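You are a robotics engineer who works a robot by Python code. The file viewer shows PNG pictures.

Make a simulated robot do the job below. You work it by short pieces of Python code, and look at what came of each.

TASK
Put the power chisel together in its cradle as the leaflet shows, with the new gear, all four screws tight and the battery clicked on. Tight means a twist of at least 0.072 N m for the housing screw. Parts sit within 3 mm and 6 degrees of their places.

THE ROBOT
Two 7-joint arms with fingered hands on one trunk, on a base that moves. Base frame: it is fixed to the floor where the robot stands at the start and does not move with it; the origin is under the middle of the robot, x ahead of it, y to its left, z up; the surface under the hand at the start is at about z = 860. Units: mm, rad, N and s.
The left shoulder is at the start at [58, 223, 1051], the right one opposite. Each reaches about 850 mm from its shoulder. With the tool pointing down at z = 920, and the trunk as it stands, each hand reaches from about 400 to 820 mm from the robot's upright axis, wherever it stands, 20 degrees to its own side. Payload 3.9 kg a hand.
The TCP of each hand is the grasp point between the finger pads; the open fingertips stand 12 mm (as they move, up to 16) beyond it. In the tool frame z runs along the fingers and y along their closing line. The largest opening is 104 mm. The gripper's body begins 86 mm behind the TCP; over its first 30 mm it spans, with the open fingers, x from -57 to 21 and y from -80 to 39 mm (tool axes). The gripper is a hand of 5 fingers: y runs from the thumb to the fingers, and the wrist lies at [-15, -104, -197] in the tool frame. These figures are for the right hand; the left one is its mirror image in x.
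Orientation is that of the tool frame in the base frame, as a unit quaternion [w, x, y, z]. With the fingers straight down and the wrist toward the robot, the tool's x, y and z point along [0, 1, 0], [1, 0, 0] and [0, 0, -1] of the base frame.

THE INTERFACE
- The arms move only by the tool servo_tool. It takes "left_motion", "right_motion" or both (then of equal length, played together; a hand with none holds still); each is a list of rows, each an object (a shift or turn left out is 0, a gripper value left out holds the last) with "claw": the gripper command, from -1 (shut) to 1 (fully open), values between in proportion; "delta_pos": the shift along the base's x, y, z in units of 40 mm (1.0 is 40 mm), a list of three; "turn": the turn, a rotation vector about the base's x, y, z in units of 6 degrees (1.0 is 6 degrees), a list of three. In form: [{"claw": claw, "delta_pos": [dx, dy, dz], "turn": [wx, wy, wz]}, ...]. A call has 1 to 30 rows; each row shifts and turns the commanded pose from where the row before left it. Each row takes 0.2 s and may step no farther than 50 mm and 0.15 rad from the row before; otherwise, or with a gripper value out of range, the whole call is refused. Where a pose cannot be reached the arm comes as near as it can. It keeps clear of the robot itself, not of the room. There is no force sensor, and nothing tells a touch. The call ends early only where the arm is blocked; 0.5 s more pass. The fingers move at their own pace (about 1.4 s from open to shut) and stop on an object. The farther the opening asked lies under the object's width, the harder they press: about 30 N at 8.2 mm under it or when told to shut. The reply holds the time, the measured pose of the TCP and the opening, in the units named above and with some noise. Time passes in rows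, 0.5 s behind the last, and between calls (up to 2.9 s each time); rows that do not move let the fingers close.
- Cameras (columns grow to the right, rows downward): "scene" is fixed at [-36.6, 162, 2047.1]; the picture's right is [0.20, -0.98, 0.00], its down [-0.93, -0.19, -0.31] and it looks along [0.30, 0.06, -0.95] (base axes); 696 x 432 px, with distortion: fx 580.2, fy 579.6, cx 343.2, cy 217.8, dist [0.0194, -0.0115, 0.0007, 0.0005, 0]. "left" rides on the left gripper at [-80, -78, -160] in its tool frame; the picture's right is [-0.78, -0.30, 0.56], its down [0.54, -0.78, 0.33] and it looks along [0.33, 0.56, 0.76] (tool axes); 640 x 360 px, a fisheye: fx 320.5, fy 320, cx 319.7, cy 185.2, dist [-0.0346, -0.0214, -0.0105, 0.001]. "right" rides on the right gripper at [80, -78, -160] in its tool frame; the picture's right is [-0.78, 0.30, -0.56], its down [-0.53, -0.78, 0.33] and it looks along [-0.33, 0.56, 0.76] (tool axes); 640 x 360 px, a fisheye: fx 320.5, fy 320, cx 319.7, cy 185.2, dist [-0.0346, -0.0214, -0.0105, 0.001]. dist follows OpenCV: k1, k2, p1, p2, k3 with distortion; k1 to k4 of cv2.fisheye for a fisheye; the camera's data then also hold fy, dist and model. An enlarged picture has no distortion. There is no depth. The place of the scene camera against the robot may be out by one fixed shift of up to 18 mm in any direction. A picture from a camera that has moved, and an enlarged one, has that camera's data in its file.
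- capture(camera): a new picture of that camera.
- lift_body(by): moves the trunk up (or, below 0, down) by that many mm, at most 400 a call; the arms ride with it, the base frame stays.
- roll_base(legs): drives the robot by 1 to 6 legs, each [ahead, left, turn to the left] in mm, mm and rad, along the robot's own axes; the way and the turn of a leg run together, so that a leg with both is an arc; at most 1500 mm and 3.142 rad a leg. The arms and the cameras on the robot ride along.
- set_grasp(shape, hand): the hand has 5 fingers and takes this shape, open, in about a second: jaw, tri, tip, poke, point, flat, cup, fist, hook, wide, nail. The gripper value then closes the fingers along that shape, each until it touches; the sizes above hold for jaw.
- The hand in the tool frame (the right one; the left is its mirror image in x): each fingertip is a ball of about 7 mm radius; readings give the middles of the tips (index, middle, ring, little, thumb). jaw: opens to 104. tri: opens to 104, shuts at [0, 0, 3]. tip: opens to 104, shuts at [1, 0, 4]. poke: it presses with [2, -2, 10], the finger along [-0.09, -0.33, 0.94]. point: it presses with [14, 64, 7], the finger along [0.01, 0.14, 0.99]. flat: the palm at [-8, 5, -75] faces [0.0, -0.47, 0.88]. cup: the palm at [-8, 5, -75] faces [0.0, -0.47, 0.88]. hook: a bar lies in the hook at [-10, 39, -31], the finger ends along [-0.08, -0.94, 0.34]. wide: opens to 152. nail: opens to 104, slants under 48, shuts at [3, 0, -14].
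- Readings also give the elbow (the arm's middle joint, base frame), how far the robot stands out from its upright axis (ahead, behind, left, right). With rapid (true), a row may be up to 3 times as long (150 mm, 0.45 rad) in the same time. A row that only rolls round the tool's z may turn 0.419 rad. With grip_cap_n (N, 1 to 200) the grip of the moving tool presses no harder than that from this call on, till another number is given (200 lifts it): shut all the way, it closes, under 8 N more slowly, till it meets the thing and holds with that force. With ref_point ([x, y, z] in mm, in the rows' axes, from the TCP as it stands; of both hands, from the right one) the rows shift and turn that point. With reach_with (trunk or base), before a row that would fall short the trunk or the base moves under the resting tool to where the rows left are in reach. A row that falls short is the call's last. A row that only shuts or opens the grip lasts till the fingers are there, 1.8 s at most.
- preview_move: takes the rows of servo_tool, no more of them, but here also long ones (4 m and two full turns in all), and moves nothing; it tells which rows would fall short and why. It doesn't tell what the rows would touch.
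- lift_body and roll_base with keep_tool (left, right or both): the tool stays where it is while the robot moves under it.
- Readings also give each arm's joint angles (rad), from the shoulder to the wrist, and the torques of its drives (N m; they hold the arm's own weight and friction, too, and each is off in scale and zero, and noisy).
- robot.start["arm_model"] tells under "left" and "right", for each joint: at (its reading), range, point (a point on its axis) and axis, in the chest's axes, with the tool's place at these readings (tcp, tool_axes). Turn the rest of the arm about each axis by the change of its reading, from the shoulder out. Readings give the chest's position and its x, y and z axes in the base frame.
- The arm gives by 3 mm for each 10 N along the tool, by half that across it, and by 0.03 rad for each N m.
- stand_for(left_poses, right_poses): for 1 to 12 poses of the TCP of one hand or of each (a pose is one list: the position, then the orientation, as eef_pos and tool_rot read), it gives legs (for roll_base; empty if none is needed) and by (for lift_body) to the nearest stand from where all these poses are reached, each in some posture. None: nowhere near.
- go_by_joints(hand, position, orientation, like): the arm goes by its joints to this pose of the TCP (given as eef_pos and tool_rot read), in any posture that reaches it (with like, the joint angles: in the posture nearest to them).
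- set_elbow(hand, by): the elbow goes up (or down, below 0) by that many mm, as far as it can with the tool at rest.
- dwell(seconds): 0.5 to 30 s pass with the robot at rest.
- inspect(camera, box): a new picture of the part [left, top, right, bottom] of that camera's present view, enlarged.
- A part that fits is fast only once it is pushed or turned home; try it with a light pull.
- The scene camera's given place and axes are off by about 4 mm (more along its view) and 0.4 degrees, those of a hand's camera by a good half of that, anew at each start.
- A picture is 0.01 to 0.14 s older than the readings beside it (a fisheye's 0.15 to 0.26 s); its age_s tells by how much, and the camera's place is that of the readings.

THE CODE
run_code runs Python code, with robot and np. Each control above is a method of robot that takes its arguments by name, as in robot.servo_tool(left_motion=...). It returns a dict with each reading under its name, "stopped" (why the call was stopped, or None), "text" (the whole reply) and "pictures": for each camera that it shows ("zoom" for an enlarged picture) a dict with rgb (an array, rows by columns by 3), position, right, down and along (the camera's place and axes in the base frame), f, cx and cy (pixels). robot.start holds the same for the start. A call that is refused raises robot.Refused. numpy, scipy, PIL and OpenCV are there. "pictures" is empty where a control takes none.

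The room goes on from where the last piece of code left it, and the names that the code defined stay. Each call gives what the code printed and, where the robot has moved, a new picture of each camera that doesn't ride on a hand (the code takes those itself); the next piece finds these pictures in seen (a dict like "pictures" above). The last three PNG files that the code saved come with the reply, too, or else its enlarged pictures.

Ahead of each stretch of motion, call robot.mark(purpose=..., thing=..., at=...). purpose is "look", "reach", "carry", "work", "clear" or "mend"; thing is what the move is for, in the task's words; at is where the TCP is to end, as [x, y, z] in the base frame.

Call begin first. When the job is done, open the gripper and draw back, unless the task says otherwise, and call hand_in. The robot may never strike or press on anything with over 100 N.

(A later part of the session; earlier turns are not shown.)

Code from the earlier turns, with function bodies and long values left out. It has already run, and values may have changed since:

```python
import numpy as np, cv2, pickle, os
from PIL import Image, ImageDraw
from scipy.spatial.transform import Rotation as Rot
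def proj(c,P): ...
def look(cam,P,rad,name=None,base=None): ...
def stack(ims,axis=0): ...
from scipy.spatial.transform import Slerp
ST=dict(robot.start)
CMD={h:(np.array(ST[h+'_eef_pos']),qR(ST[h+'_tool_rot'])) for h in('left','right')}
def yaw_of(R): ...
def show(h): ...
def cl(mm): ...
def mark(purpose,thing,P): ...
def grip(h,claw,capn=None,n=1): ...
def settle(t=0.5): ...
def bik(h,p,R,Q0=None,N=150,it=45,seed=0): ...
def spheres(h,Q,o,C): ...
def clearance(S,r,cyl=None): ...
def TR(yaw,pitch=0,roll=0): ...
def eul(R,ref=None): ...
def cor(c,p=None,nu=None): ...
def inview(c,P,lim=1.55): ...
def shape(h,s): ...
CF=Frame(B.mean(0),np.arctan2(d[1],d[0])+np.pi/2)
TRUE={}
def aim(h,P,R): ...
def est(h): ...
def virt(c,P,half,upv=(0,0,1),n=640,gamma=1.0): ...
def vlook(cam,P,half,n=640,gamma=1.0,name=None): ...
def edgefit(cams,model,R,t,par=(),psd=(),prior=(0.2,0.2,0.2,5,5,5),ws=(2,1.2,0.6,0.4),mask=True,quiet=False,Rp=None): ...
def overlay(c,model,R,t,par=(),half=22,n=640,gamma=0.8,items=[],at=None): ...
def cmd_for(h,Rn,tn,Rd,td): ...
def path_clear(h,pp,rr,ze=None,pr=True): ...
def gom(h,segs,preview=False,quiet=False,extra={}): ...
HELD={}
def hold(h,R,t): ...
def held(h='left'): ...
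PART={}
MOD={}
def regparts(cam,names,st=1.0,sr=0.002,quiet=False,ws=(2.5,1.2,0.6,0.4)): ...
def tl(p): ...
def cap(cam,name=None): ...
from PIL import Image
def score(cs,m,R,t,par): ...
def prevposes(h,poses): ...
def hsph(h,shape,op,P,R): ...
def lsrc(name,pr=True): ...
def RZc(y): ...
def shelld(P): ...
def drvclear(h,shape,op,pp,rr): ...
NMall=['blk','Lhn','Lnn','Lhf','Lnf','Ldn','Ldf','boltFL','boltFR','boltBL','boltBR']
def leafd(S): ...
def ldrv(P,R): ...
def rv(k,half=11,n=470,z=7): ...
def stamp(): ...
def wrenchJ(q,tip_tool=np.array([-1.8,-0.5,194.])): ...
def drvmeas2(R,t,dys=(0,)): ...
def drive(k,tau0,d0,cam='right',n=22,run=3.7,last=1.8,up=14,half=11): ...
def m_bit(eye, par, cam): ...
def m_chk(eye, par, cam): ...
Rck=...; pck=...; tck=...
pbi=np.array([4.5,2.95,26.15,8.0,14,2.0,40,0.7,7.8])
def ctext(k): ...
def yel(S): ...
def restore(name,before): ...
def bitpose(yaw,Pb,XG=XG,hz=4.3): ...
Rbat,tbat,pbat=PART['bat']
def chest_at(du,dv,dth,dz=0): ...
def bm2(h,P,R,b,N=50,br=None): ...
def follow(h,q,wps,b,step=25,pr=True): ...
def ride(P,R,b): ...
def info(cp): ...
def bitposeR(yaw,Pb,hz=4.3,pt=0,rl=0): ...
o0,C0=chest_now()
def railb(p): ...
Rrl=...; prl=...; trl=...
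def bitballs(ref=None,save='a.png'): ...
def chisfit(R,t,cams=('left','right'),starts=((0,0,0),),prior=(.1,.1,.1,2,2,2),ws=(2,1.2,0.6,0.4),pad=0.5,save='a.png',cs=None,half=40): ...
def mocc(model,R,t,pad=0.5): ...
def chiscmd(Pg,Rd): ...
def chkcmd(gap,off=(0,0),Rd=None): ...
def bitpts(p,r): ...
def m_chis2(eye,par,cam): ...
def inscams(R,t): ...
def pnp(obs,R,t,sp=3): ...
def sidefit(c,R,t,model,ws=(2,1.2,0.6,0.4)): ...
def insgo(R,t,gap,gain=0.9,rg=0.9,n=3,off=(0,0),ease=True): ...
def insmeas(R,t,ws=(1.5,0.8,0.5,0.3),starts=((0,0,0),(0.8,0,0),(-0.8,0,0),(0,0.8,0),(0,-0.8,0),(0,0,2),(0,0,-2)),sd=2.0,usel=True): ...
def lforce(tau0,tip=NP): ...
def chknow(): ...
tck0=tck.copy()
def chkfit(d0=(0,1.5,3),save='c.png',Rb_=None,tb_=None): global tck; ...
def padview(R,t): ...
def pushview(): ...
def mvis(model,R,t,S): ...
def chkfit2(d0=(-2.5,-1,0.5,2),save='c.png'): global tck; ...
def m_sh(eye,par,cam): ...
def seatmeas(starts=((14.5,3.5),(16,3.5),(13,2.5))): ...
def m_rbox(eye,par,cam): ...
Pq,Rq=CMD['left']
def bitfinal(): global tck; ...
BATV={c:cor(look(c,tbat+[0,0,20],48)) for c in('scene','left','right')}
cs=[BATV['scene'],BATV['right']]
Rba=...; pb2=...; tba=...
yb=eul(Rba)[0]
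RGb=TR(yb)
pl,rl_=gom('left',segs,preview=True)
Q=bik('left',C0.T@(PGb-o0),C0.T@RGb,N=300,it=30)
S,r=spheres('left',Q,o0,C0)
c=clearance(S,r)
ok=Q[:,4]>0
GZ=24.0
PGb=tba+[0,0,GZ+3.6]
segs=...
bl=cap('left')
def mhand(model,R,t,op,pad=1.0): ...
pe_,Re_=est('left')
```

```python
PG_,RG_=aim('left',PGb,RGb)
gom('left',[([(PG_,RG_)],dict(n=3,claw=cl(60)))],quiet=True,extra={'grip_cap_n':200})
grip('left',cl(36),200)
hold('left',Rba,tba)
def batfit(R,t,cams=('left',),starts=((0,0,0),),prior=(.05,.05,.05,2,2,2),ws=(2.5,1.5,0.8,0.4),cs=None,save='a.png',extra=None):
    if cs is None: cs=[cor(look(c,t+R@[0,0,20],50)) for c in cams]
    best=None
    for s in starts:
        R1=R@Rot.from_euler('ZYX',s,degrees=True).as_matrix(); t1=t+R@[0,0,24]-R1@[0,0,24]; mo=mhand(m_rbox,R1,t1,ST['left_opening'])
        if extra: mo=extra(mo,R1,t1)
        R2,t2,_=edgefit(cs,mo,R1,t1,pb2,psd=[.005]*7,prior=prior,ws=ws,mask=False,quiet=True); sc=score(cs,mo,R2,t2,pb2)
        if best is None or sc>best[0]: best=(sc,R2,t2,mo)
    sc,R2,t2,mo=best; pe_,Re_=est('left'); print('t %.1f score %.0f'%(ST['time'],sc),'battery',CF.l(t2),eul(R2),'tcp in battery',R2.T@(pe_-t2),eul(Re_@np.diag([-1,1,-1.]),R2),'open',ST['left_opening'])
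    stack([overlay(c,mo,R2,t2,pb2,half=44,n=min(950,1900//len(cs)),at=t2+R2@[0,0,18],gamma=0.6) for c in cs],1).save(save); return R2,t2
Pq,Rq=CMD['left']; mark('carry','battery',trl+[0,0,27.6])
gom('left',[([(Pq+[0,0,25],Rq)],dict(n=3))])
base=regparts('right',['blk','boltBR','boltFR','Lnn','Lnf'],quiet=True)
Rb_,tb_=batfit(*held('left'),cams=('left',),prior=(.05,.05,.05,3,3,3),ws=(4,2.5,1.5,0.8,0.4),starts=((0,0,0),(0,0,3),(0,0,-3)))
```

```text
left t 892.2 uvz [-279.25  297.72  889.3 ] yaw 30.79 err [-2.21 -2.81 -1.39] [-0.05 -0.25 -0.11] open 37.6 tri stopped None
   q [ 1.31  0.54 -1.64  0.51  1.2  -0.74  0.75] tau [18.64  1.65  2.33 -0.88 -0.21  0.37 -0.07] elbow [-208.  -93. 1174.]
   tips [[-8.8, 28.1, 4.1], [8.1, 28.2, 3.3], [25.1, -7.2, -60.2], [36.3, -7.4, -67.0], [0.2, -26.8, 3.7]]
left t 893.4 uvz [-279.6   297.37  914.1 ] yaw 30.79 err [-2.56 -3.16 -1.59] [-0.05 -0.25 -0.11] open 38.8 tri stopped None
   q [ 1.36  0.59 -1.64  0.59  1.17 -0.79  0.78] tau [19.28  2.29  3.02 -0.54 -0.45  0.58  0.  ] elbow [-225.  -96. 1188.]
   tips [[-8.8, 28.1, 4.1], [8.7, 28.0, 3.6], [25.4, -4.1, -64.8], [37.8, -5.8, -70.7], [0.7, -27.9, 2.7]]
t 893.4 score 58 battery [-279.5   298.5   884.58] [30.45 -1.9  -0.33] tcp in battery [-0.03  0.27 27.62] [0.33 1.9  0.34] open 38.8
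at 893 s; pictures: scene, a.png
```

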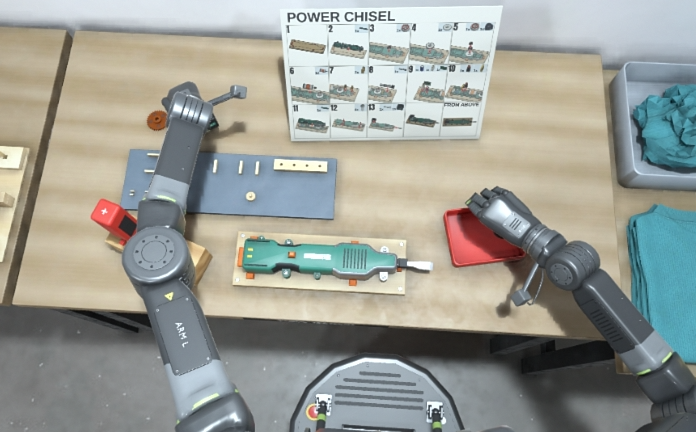

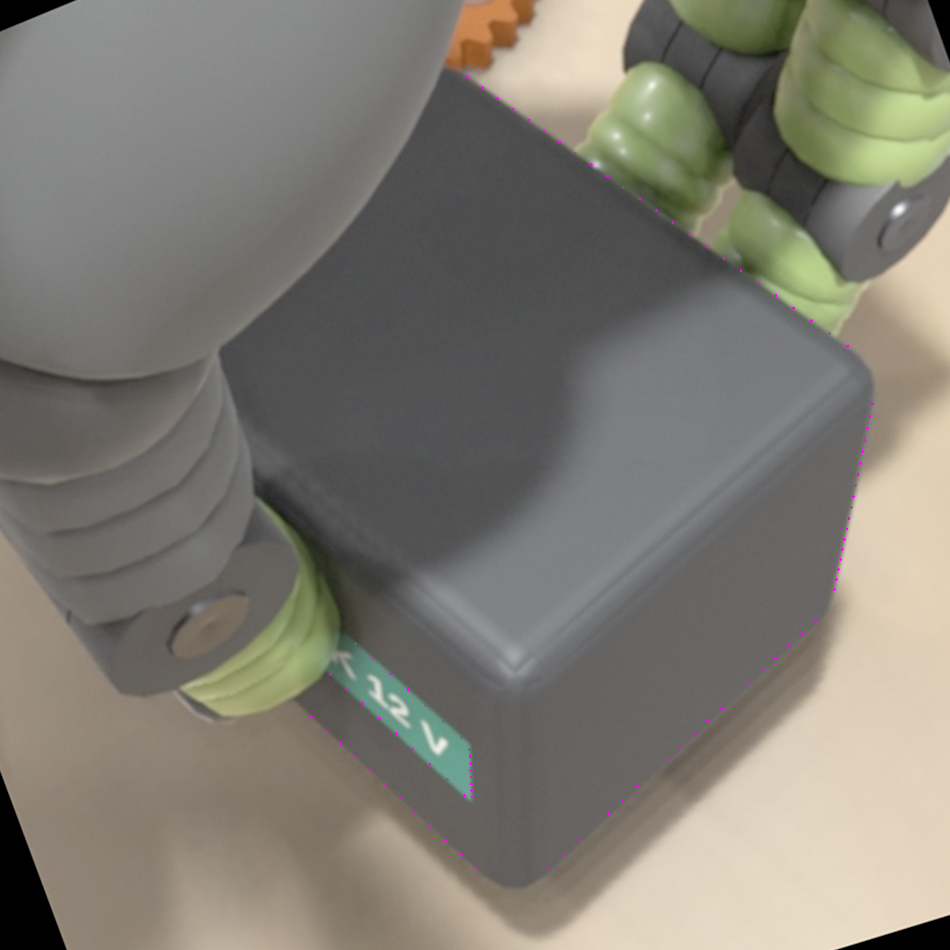

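```python
for n in ['gom','batfit','cmd_for','path_clear','lforce','hold','held','mhand','mvis']:
    try:
        _=lsrc(n)
    except Exception as e:
        print(n,'ERR',e)
```

```text
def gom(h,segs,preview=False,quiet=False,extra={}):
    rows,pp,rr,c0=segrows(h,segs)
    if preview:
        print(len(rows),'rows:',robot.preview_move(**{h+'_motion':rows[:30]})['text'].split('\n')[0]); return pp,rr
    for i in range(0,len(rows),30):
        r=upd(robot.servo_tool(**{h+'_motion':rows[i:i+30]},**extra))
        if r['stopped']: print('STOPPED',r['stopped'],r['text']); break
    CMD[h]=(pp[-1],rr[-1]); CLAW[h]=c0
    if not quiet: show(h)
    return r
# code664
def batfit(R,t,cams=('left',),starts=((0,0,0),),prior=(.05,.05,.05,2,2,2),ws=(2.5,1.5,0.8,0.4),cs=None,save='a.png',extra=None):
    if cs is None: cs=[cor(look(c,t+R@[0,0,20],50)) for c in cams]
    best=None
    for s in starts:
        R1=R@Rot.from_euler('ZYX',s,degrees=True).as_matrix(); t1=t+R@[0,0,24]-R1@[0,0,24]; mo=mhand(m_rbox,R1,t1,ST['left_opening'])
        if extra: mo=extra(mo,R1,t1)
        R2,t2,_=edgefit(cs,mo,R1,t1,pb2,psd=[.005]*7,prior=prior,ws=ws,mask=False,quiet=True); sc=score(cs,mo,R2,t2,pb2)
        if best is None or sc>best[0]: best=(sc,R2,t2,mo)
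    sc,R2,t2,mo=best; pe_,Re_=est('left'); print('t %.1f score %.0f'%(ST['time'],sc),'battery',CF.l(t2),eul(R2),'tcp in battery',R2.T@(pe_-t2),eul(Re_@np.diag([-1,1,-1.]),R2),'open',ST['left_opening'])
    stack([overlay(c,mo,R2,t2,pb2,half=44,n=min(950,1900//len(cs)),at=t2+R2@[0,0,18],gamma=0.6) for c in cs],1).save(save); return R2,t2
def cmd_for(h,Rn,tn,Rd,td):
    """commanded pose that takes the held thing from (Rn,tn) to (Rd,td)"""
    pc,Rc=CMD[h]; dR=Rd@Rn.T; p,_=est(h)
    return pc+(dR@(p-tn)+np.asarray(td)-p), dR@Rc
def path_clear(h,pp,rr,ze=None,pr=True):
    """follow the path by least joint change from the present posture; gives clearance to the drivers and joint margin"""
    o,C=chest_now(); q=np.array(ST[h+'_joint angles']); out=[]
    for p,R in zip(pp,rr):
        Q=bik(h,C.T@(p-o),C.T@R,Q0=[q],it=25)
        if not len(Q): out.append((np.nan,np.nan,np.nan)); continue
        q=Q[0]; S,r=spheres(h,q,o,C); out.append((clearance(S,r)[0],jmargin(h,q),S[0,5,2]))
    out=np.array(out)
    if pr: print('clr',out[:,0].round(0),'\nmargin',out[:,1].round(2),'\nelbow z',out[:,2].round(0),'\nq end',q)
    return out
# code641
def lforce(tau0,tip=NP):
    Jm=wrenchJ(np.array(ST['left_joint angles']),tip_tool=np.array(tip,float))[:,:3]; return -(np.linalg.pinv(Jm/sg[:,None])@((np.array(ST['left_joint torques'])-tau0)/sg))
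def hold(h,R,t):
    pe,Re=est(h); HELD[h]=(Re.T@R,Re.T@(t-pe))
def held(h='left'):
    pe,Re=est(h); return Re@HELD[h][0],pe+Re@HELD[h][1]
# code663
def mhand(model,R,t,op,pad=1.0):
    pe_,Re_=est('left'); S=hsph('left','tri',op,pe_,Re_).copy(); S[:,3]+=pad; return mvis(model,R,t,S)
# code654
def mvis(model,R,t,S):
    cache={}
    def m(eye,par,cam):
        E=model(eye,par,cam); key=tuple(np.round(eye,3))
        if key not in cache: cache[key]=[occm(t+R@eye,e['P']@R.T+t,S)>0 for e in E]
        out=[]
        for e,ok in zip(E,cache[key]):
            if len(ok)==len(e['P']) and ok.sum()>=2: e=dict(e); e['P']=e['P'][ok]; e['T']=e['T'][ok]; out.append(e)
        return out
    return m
at 893 s; pictures: none, as the robot has not moved
```

```python
for n in ['segrows','leafview','regparts','look','vlook','shelld','drvclear','hsph','est','aim','settle','mark']:
    try:
        _=lsrc(n)
    except Exception as e:
        print(n,'ERR',e)
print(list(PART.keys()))
show('left'); show('right')
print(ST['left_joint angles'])
```

```text
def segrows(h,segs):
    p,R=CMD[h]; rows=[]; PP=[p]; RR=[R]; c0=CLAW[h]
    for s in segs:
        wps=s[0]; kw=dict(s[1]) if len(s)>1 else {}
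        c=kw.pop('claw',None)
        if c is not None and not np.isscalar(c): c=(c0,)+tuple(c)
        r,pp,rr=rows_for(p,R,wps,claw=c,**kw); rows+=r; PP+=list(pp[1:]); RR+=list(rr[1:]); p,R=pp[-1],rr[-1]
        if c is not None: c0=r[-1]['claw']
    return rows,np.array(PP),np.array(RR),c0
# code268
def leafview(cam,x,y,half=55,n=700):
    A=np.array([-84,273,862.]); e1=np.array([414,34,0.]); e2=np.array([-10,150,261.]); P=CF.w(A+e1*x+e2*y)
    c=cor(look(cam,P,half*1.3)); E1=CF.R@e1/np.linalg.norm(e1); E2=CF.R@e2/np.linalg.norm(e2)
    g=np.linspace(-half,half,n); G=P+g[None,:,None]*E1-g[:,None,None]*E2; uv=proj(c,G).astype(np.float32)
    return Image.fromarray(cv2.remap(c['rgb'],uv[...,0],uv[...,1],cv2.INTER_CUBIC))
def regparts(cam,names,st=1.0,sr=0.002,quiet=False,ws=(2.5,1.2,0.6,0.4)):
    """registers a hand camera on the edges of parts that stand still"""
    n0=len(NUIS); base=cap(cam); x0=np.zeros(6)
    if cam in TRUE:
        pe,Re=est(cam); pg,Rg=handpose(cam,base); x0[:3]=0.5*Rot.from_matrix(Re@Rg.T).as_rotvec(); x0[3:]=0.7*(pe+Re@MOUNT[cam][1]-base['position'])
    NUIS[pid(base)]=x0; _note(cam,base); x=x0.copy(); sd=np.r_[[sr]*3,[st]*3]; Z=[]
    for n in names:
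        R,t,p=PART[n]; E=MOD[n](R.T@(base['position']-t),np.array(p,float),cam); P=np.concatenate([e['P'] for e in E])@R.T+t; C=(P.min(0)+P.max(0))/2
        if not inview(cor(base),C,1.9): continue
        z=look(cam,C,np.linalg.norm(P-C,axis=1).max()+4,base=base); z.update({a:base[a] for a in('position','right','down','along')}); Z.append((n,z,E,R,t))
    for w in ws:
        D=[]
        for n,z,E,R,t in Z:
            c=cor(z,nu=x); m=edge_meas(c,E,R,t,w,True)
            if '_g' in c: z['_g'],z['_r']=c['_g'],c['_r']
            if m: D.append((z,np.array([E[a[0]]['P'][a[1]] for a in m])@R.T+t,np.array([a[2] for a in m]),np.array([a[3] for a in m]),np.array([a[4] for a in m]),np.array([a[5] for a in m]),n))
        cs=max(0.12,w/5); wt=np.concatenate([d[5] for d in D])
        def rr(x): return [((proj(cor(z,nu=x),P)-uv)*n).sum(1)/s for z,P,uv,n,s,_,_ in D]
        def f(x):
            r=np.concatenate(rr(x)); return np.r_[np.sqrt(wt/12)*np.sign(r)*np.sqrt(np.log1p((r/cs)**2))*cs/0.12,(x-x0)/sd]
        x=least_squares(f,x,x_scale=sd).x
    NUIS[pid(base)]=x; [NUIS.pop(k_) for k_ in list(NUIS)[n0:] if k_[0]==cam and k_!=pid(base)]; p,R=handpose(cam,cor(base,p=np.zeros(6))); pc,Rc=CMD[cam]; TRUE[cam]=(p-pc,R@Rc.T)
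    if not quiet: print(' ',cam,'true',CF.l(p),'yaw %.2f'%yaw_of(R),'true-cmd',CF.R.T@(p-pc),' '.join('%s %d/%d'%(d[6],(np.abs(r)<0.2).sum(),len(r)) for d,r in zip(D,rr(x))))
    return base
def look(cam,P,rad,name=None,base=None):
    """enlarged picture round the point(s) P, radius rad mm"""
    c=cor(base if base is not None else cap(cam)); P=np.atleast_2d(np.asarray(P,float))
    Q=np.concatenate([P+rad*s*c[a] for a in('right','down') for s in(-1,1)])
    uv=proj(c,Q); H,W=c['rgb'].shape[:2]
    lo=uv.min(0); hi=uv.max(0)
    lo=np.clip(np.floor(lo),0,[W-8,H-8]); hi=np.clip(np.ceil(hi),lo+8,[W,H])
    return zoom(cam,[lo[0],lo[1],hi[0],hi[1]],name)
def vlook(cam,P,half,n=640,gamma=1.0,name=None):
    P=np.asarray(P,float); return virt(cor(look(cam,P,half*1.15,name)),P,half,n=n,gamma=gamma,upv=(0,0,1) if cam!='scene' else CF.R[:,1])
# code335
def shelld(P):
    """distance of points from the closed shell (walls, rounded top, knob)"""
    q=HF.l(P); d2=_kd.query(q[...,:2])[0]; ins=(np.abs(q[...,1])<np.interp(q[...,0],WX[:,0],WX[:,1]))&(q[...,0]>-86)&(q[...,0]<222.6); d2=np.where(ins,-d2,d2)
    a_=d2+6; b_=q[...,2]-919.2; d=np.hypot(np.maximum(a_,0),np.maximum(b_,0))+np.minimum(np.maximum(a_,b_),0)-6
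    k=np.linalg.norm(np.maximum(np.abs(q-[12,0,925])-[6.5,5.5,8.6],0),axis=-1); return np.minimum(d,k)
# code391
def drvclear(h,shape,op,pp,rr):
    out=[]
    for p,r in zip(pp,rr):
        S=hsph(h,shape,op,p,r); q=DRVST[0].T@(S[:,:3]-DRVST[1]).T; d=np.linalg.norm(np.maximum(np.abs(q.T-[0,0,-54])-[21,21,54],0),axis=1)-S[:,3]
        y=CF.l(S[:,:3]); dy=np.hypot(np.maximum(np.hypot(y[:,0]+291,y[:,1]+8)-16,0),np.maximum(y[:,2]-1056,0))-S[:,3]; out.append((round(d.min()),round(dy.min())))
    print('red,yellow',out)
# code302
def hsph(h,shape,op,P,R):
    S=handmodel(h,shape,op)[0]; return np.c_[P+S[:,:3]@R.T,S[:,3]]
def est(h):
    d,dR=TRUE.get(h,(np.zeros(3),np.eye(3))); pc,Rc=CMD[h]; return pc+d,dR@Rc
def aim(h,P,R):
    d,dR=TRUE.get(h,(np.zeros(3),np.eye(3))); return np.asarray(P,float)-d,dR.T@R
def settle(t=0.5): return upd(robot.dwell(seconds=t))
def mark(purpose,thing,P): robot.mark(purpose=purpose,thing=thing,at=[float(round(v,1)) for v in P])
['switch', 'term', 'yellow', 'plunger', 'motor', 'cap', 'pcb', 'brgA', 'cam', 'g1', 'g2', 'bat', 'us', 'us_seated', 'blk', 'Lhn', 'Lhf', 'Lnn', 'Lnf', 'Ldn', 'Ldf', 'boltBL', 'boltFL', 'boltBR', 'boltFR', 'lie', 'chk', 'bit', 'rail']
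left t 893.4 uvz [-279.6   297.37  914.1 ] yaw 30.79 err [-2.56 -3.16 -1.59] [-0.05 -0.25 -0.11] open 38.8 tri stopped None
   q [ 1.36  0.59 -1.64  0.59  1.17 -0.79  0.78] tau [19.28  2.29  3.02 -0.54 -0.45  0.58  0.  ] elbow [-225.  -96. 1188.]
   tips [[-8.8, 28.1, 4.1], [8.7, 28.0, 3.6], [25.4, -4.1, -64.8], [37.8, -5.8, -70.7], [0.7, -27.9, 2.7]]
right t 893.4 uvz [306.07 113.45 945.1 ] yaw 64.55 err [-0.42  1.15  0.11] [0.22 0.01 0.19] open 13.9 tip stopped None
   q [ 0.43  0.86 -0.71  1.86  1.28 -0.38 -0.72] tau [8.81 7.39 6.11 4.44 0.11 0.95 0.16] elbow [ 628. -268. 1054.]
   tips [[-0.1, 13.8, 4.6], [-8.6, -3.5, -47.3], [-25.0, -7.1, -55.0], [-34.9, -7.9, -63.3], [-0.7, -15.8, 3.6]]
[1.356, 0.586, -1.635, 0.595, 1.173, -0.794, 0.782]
at 893 s; pictures: none, as the robot has not moved
```

```python
from PIL import Image
r=robot.capture(camera='scene'); im=r['pictures']['scene']['rgb']
Image.fromarray(im).resize((1392,864),Image.LANCZOS).save('a.png')
r=robot.capture(camera='right'); im=r['pictures']['right']['rgb']
Image.fromarray(im).resize((1280,720),Image.LANCZOS).save('b.png')
r=robot.capture(camera='left'); im=r['pictures']['left']['rgb']
Image.fromarray(im).resize((1280,720),Image.LANCZOS).save('c.png')
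```

```text
at 893 s; pictures: a.png, b.png, c.png
```

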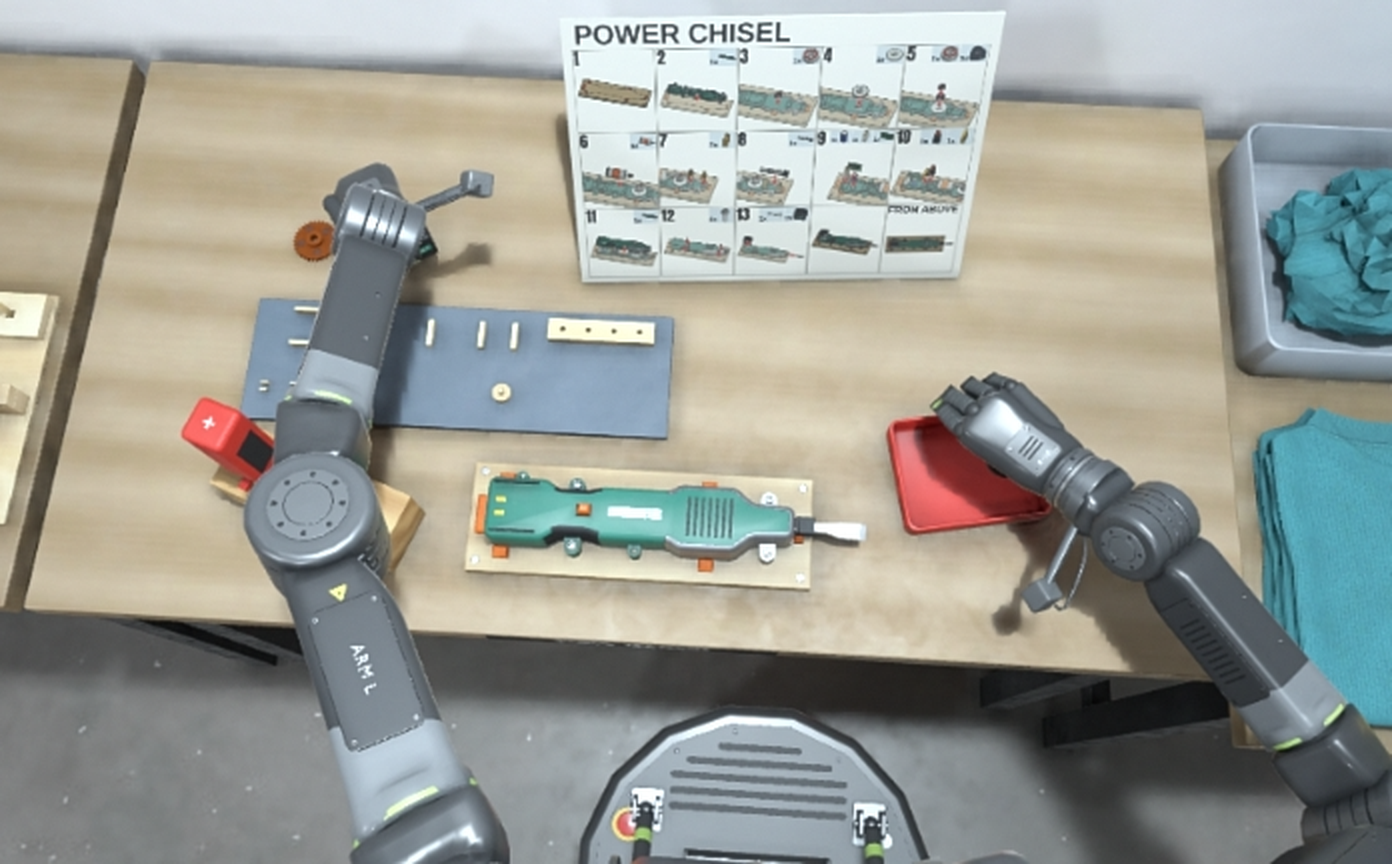

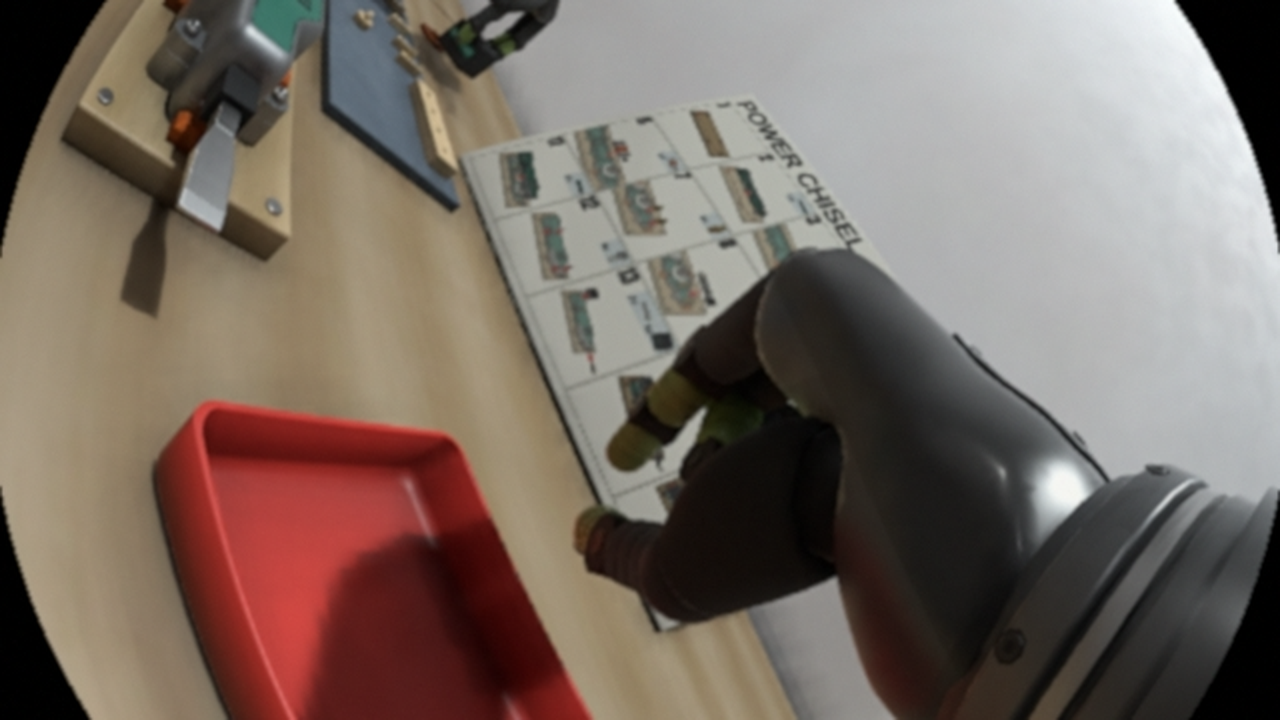

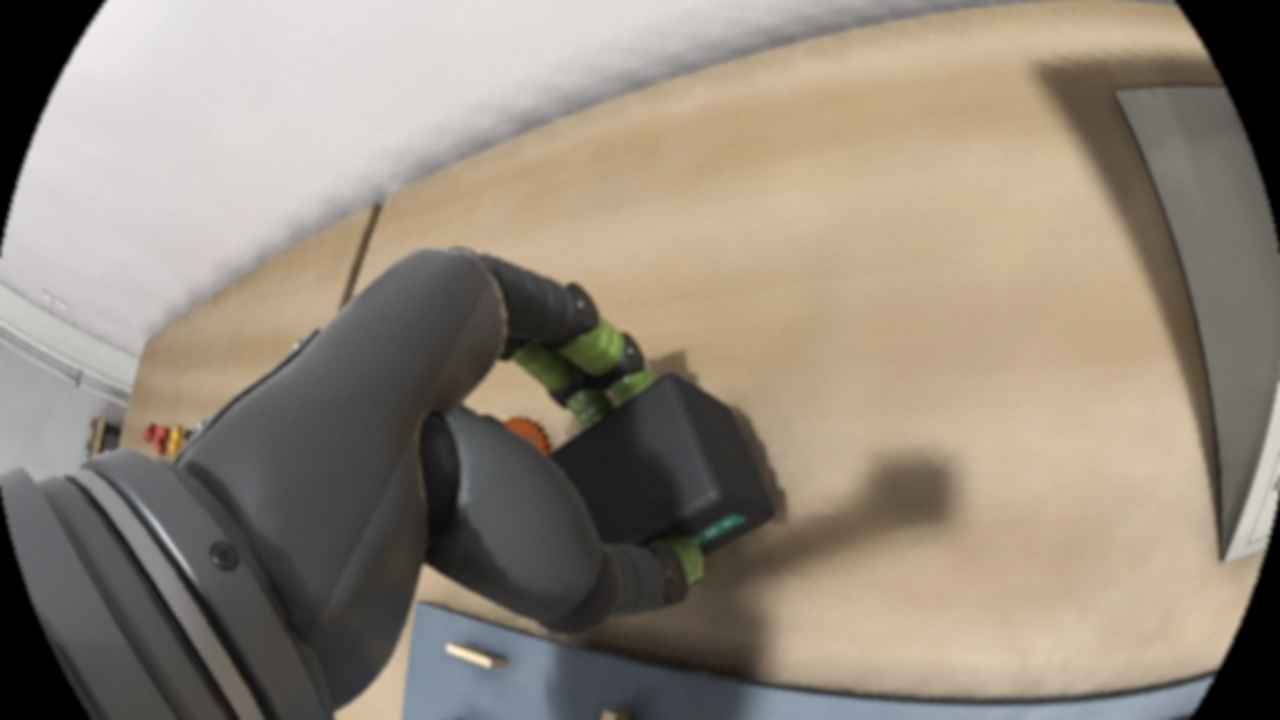

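```python
_=lsrc('rows_for')
print(HELD['left'][1],eul(HELD['left'][0]@np.eye(3)) if False else '')
Rh,th=held('left'); print('held',CF.l(th),eul(Rh)); print('fit',CF.l(tb_),eul(Rb_))
print('cmd',CF.l(CMD['left'][0]),'TRUE',CF.R.T@TRUE['left'][0],np.degrees(Rot.from_matrix(TRUE['left'][1]).as_rotvec()))
print('rail',CF.l(trl),eul(Rrl),prl)
pc,Rc=CMD['left']
Pg,Rg_=cmd_for('left',Rh,th,Rrl,trl+[0,0,17])
print(CF.l(Pg),yaw_of(Rg_),Rg_[:,2])
```

```text
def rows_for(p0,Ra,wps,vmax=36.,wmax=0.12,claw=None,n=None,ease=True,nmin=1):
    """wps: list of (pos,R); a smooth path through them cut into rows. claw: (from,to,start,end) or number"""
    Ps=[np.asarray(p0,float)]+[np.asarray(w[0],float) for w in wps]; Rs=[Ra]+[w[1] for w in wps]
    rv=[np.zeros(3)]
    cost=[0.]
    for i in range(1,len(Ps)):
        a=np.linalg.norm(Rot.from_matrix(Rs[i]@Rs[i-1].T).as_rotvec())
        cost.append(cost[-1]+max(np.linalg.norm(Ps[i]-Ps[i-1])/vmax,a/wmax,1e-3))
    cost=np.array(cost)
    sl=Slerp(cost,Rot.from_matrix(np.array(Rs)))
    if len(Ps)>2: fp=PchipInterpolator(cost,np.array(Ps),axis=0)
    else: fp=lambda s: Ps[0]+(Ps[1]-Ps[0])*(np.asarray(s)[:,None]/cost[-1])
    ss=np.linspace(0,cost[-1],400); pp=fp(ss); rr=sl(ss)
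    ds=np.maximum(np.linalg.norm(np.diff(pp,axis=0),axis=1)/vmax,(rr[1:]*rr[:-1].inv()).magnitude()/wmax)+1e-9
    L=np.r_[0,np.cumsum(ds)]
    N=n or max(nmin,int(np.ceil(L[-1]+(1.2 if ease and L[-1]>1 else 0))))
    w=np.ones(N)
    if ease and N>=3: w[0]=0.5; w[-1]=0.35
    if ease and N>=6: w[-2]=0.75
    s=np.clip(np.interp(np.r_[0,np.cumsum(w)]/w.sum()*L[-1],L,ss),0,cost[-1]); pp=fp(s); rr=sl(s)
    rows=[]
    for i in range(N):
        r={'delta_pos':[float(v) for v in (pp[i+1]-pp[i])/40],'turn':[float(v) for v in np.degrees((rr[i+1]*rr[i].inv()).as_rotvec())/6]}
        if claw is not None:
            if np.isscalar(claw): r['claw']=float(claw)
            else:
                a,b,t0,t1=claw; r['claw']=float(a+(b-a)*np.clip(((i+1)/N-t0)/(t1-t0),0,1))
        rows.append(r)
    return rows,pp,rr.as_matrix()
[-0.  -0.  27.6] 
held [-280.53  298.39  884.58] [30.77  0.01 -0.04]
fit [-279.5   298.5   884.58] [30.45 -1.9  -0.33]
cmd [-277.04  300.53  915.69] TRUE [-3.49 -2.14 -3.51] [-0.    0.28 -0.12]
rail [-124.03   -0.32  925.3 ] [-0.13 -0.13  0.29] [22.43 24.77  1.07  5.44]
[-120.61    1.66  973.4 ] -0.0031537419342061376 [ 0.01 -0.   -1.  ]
at 893 s; pictures: none, as the robot has not moved
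```

```python
def slr(Ra,Rb,f): return Slerp([0,1],Rot.from_matrix(np.array([Ra,Rb])))(f).as_matrix()
segs=[([(CF.w([-255,255,950]),slr(Rc,Rg_,0.15)),(CF.w([-190,135,982]),slr(Rc,Rg_,0.58)),(CF.w([-132,25,982]),slr(Rc,Rg_,0.94)),(Pg,Rg_)],dict(vmax=34))]
pp,rr=gom('left',segs,preview=True)
print(np.array([CF.l(p) for p in pp]).round(0))
_=path_clear('left',list(pp)+[Pg-[0,0,20]],list(rr)+[Rg_])
drvclear('left','tri',46,pp,rr)
print([round(float((shelld(hsph('left','tri',46,p,r)[:,:3])-hsph('left','tri',46,p,r)[:,3]).min())) for p,r in zip(pp,rr)])
```

```text
12 rows: every row is in reach
[[-277.  301.  916.]
 [-272.  289.  926.]
 [-260.  264.  945.]
 [-245.  237.  958.]
 [-230.  209.  968.]
 [-215.  180.  976.]
 [-199.  151.  981.]
 [-183.  122.  982.]
 [-167.   92.  982.]
 [-152.   63.  982.]
 [-136.   33.  982.]
 [-125.   11.  978.]
 [-121.    2.  973.]]
clr [ 75.  78.  84.  89.  96. 100.  95.  84.  77.  77.  85.  94.  98.  98.] 
margin [0.51 0.7  0.88 0.86 0.86 0.85 0.8  0.66 0.54 0.42 0.31 0.23 0.2  0.22] 
elbow z [1187. 1198. 1214. 1224. 1231. 1236. 1239. 1240. 1240. 1241. 1241. 1240. 1238. 1233.] 
q end [ 1.41  1.34 -1.79  2.29  0.64 -1.02  1.27]
red,yellow [(155, 163), (148, 156), (137, 142), (129, 129), (125, 119), (120, 106), (116, 96), (119, 89), (126, 85), (136, 84), (150, 88), (160, 95), (165, 98)]
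[224, 223, 215, 188, 161, 133, 106, 79, 57, 46, 46, 42, 37]
at 893 s; pictures: scene
```

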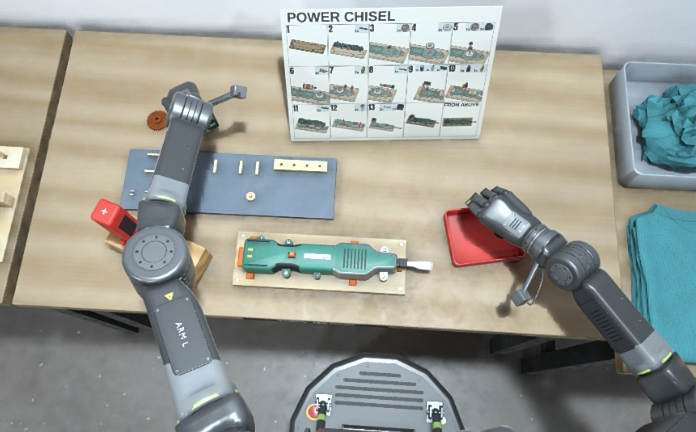

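```python
mark('carry','battery',trl+[0,0,27.6])
Pg2=Pg+CF.R@np.array([-2.0,-1.0,-3.0])
segs=[([(CF.w([-255,255,950]),slr(Rc,Rg_,0.15)),(CF.w([-190,135,982]),slr(Rc,Rg_,0.58)),(CF.w([-134,25,981]),slr(Rc,Rg_,0.94)),(Pg2,Rg_)],dict(vmax=34))]
r=gom('left',segs)
TRUE.pop('left',None)
bl=regparts('left',['rail','boltFL','boltBL','Lhn','Ldn'])
br=regparts('right',['blk','boltBR','boltFR','Lnn','Lnf'])
Image.fromarray(bl['rgb']).resize((1280,720),Image.LANCZOS).save('b.png')
Rh,th=held('left'); print(CF.l(th),eul(Rh))
Rb2,tb2=batfit(Rh,th,cams=('left','right'))
```

```text
left t 897.0 uvz [-124.88   -4.66  967.5 ] yaw -0.11 err [-2.27 -5.32 -2.9 ] [-0.32  0.05 -0.1 ] open 39.7 tri stopped None
   q [ 1.47  1.37 -1.8   2.33  0.7  -1.04  1.23] tau [ 8.34  1.74  5.37  1.09 -0.83  0.28 -0.03] elbow [-374. -289. 1238.]
   tips [[-9.6, 27.1, 3.6], [9.0, 27.2, 4.0], [24.9, -4.2, -65.6], [37.8, -5.8, -70.7], [0.7, -27.9, 2.7]]
  left true [-126.08   -2.79  966.  ] yaw -0.06 true-cmd [-3.47 -3.45 -4.4 ] rail 62/168 boltFL 28/50 Lhn 38/82 Ldn 3/19
  right true [306.31 112.59 945.5 ] yaw 64.42 true-cmd [-0.18  0.29  0.51] blk 259/260 boltBR 50/50 boltFR 46/50 Lnn 79/123 Lnf 68/109
[-125.92   -2.7   938.4 ] [-0.06 -0.32  0.15]
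t 897.0 score 44 battery [-125.83   -4.83  941.89] [ 0.52 -0.1   0.83] tcp in battery [-0.19  2.39 24.08] [-0.58 -0.24 -0.63] open 39.7
at 897 s; pictures: scene, b.png, a.png
```

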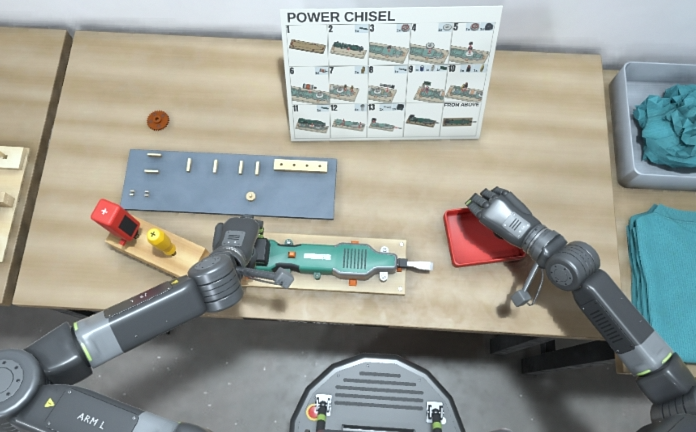

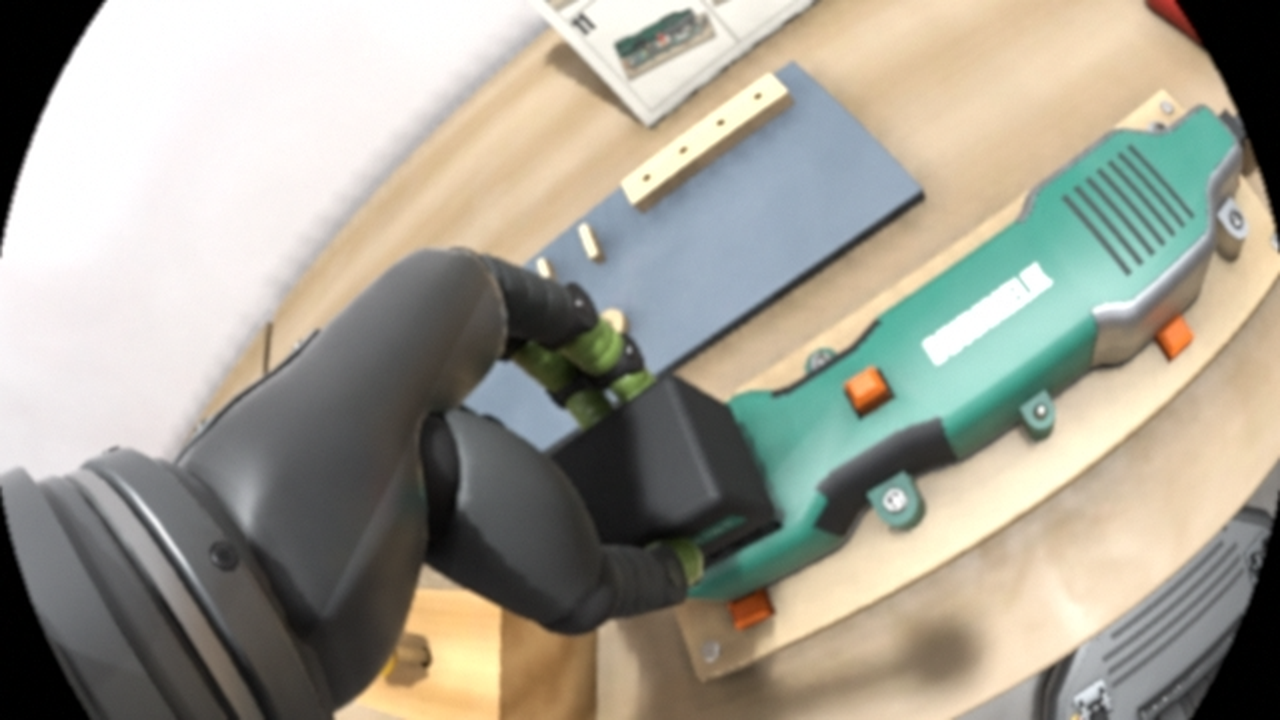

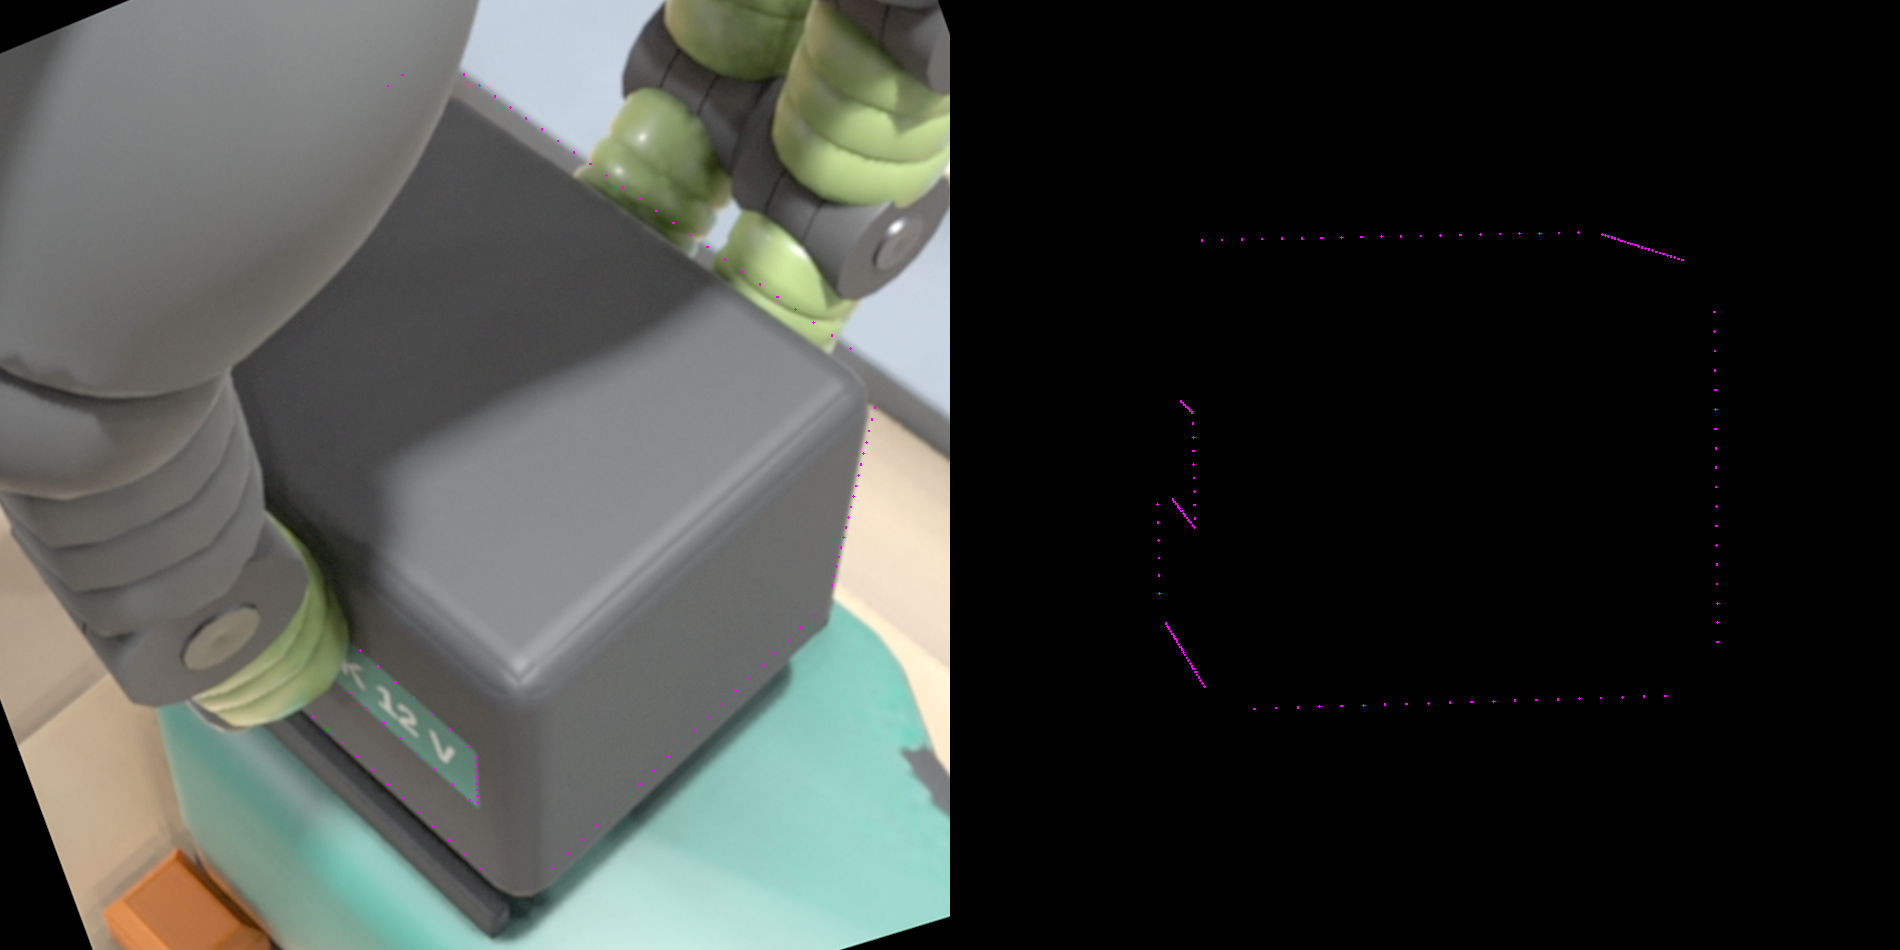

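```python
settle(0.5); show('left')
for n in ['m_rbox','edgefit','overlay','cor','localcam']:
    try: _=lsrc(n)
    except Exception as e: print(n,e)
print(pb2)
stack([vlook('scene',trl+[0,0,20],70,n=900),vlook('left',trl+[0,0,15],70,n=900,gamma=0.7)],1).save('a.png')
```

```text
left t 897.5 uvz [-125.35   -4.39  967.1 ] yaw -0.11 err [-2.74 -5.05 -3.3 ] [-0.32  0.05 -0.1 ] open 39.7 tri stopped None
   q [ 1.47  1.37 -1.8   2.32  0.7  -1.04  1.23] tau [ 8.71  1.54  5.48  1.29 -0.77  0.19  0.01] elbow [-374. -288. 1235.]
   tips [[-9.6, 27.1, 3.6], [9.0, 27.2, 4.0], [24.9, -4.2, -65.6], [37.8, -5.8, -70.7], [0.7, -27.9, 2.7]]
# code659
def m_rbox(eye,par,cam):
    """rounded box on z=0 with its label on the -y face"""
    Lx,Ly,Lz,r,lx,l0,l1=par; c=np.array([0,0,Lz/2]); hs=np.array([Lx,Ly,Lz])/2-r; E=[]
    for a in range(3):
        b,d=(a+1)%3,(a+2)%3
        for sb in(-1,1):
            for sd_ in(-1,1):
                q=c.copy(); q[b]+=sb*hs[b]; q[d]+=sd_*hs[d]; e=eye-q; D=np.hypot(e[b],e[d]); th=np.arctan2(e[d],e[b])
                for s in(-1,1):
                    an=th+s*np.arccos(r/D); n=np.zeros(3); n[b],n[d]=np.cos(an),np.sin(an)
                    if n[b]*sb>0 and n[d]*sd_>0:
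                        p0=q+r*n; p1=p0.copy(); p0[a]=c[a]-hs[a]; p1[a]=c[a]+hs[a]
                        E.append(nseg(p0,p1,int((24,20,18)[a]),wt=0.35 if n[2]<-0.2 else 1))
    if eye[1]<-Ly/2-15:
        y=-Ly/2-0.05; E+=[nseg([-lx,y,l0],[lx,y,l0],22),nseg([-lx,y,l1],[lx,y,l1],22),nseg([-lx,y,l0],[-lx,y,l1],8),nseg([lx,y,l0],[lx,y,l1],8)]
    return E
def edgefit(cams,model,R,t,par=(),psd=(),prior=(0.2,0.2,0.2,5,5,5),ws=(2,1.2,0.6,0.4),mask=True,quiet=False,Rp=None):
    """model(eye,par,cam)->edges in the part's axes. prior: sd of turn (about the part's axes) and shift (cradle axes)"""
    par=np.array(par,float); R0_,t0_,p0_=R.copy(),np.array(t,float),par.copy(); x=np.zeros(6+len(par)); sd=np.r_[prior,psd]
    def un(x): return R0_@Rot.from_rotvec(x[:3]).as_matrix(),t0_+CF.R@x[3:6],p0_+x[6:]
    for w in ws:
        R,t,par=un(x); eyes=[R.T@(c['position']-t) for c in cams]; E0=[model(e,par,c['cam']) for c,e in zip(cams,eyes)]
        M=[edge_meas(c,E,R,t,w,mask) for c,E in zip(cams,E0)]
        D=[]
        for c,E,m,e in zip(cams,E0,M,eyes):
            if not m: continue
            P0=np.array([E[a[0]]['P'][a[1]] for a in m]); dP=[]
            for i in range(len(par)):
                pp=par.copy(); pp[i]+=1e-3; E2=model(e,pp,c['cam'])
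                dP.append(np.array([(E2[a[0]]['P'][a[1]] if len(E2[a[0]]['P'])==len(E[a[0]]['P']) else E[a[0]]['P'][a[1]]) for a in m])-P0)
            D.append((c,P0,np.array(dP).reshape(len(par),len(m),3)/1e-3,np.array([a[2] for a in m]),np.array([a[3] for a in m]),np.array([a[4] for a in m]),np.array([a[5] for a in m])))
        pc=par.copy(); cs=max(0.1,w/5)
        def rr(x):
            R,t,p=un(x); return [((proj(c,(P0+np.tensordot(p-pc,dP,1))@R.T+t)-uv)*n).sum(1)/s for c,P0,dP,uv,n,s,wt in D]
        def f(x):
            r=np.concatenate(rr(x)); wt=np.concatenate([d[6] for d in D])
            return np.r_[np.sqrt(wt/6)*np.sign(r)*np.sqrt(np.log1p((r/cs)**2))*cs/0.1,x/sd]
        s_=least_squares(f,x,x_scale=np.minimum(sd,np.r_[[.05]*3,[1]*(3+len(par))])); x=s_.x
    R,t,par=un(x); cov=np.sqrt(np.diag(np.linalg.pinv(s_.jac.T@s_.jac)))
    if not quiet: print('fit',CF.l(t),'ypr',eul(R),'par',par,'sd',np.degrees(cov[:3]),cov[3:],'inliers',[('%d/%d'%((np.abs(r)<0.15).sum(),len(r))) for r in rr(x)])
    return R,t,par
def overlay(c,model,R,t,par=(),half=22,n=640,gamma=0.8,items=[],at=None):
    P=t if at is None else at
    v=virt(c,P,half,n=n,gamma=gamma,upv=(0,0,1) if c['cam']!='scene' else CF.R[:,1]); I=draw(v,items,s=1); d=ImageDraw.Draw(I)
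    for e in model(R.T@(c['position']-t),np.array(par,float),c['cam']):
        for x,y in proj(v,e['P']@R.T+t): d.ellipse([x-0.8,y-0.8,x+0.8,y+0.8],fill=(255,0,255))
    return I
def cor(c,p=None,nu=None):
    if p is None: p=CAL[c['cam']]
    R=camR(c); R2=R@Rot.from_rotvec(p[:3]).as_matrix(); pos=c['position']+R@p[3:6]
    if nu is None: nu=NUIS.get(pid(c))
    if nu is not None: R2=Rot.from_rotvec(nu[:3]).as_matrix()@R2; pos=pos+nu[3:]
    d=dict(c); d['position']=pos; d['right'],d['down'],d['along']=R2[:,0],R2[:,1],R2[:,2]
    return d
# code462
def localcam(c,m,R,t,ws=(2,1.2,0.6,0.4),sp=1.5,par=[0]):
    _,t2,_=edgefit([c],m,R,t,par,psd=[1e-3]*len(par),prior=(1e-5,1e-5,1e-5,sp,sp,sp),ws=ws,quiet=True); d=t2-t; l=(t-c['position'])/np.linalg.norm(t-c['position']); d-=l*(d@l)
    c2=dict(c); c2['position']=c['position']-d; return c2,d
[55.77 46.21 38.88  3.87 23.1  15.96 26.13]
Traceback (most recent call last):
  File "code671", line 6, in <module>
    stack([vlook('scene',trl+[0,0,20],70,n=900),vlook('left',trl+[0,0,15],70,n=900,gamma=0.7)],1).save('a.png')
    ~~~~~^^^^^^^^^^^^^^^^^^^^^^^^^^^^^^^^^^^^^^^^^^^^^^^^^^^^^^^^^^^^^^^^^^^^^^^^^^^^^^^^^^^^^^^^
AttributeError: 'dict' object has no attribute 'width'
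at 897 s; pictures: scene, 8288_zoom.png, 8290_zoom.png
```

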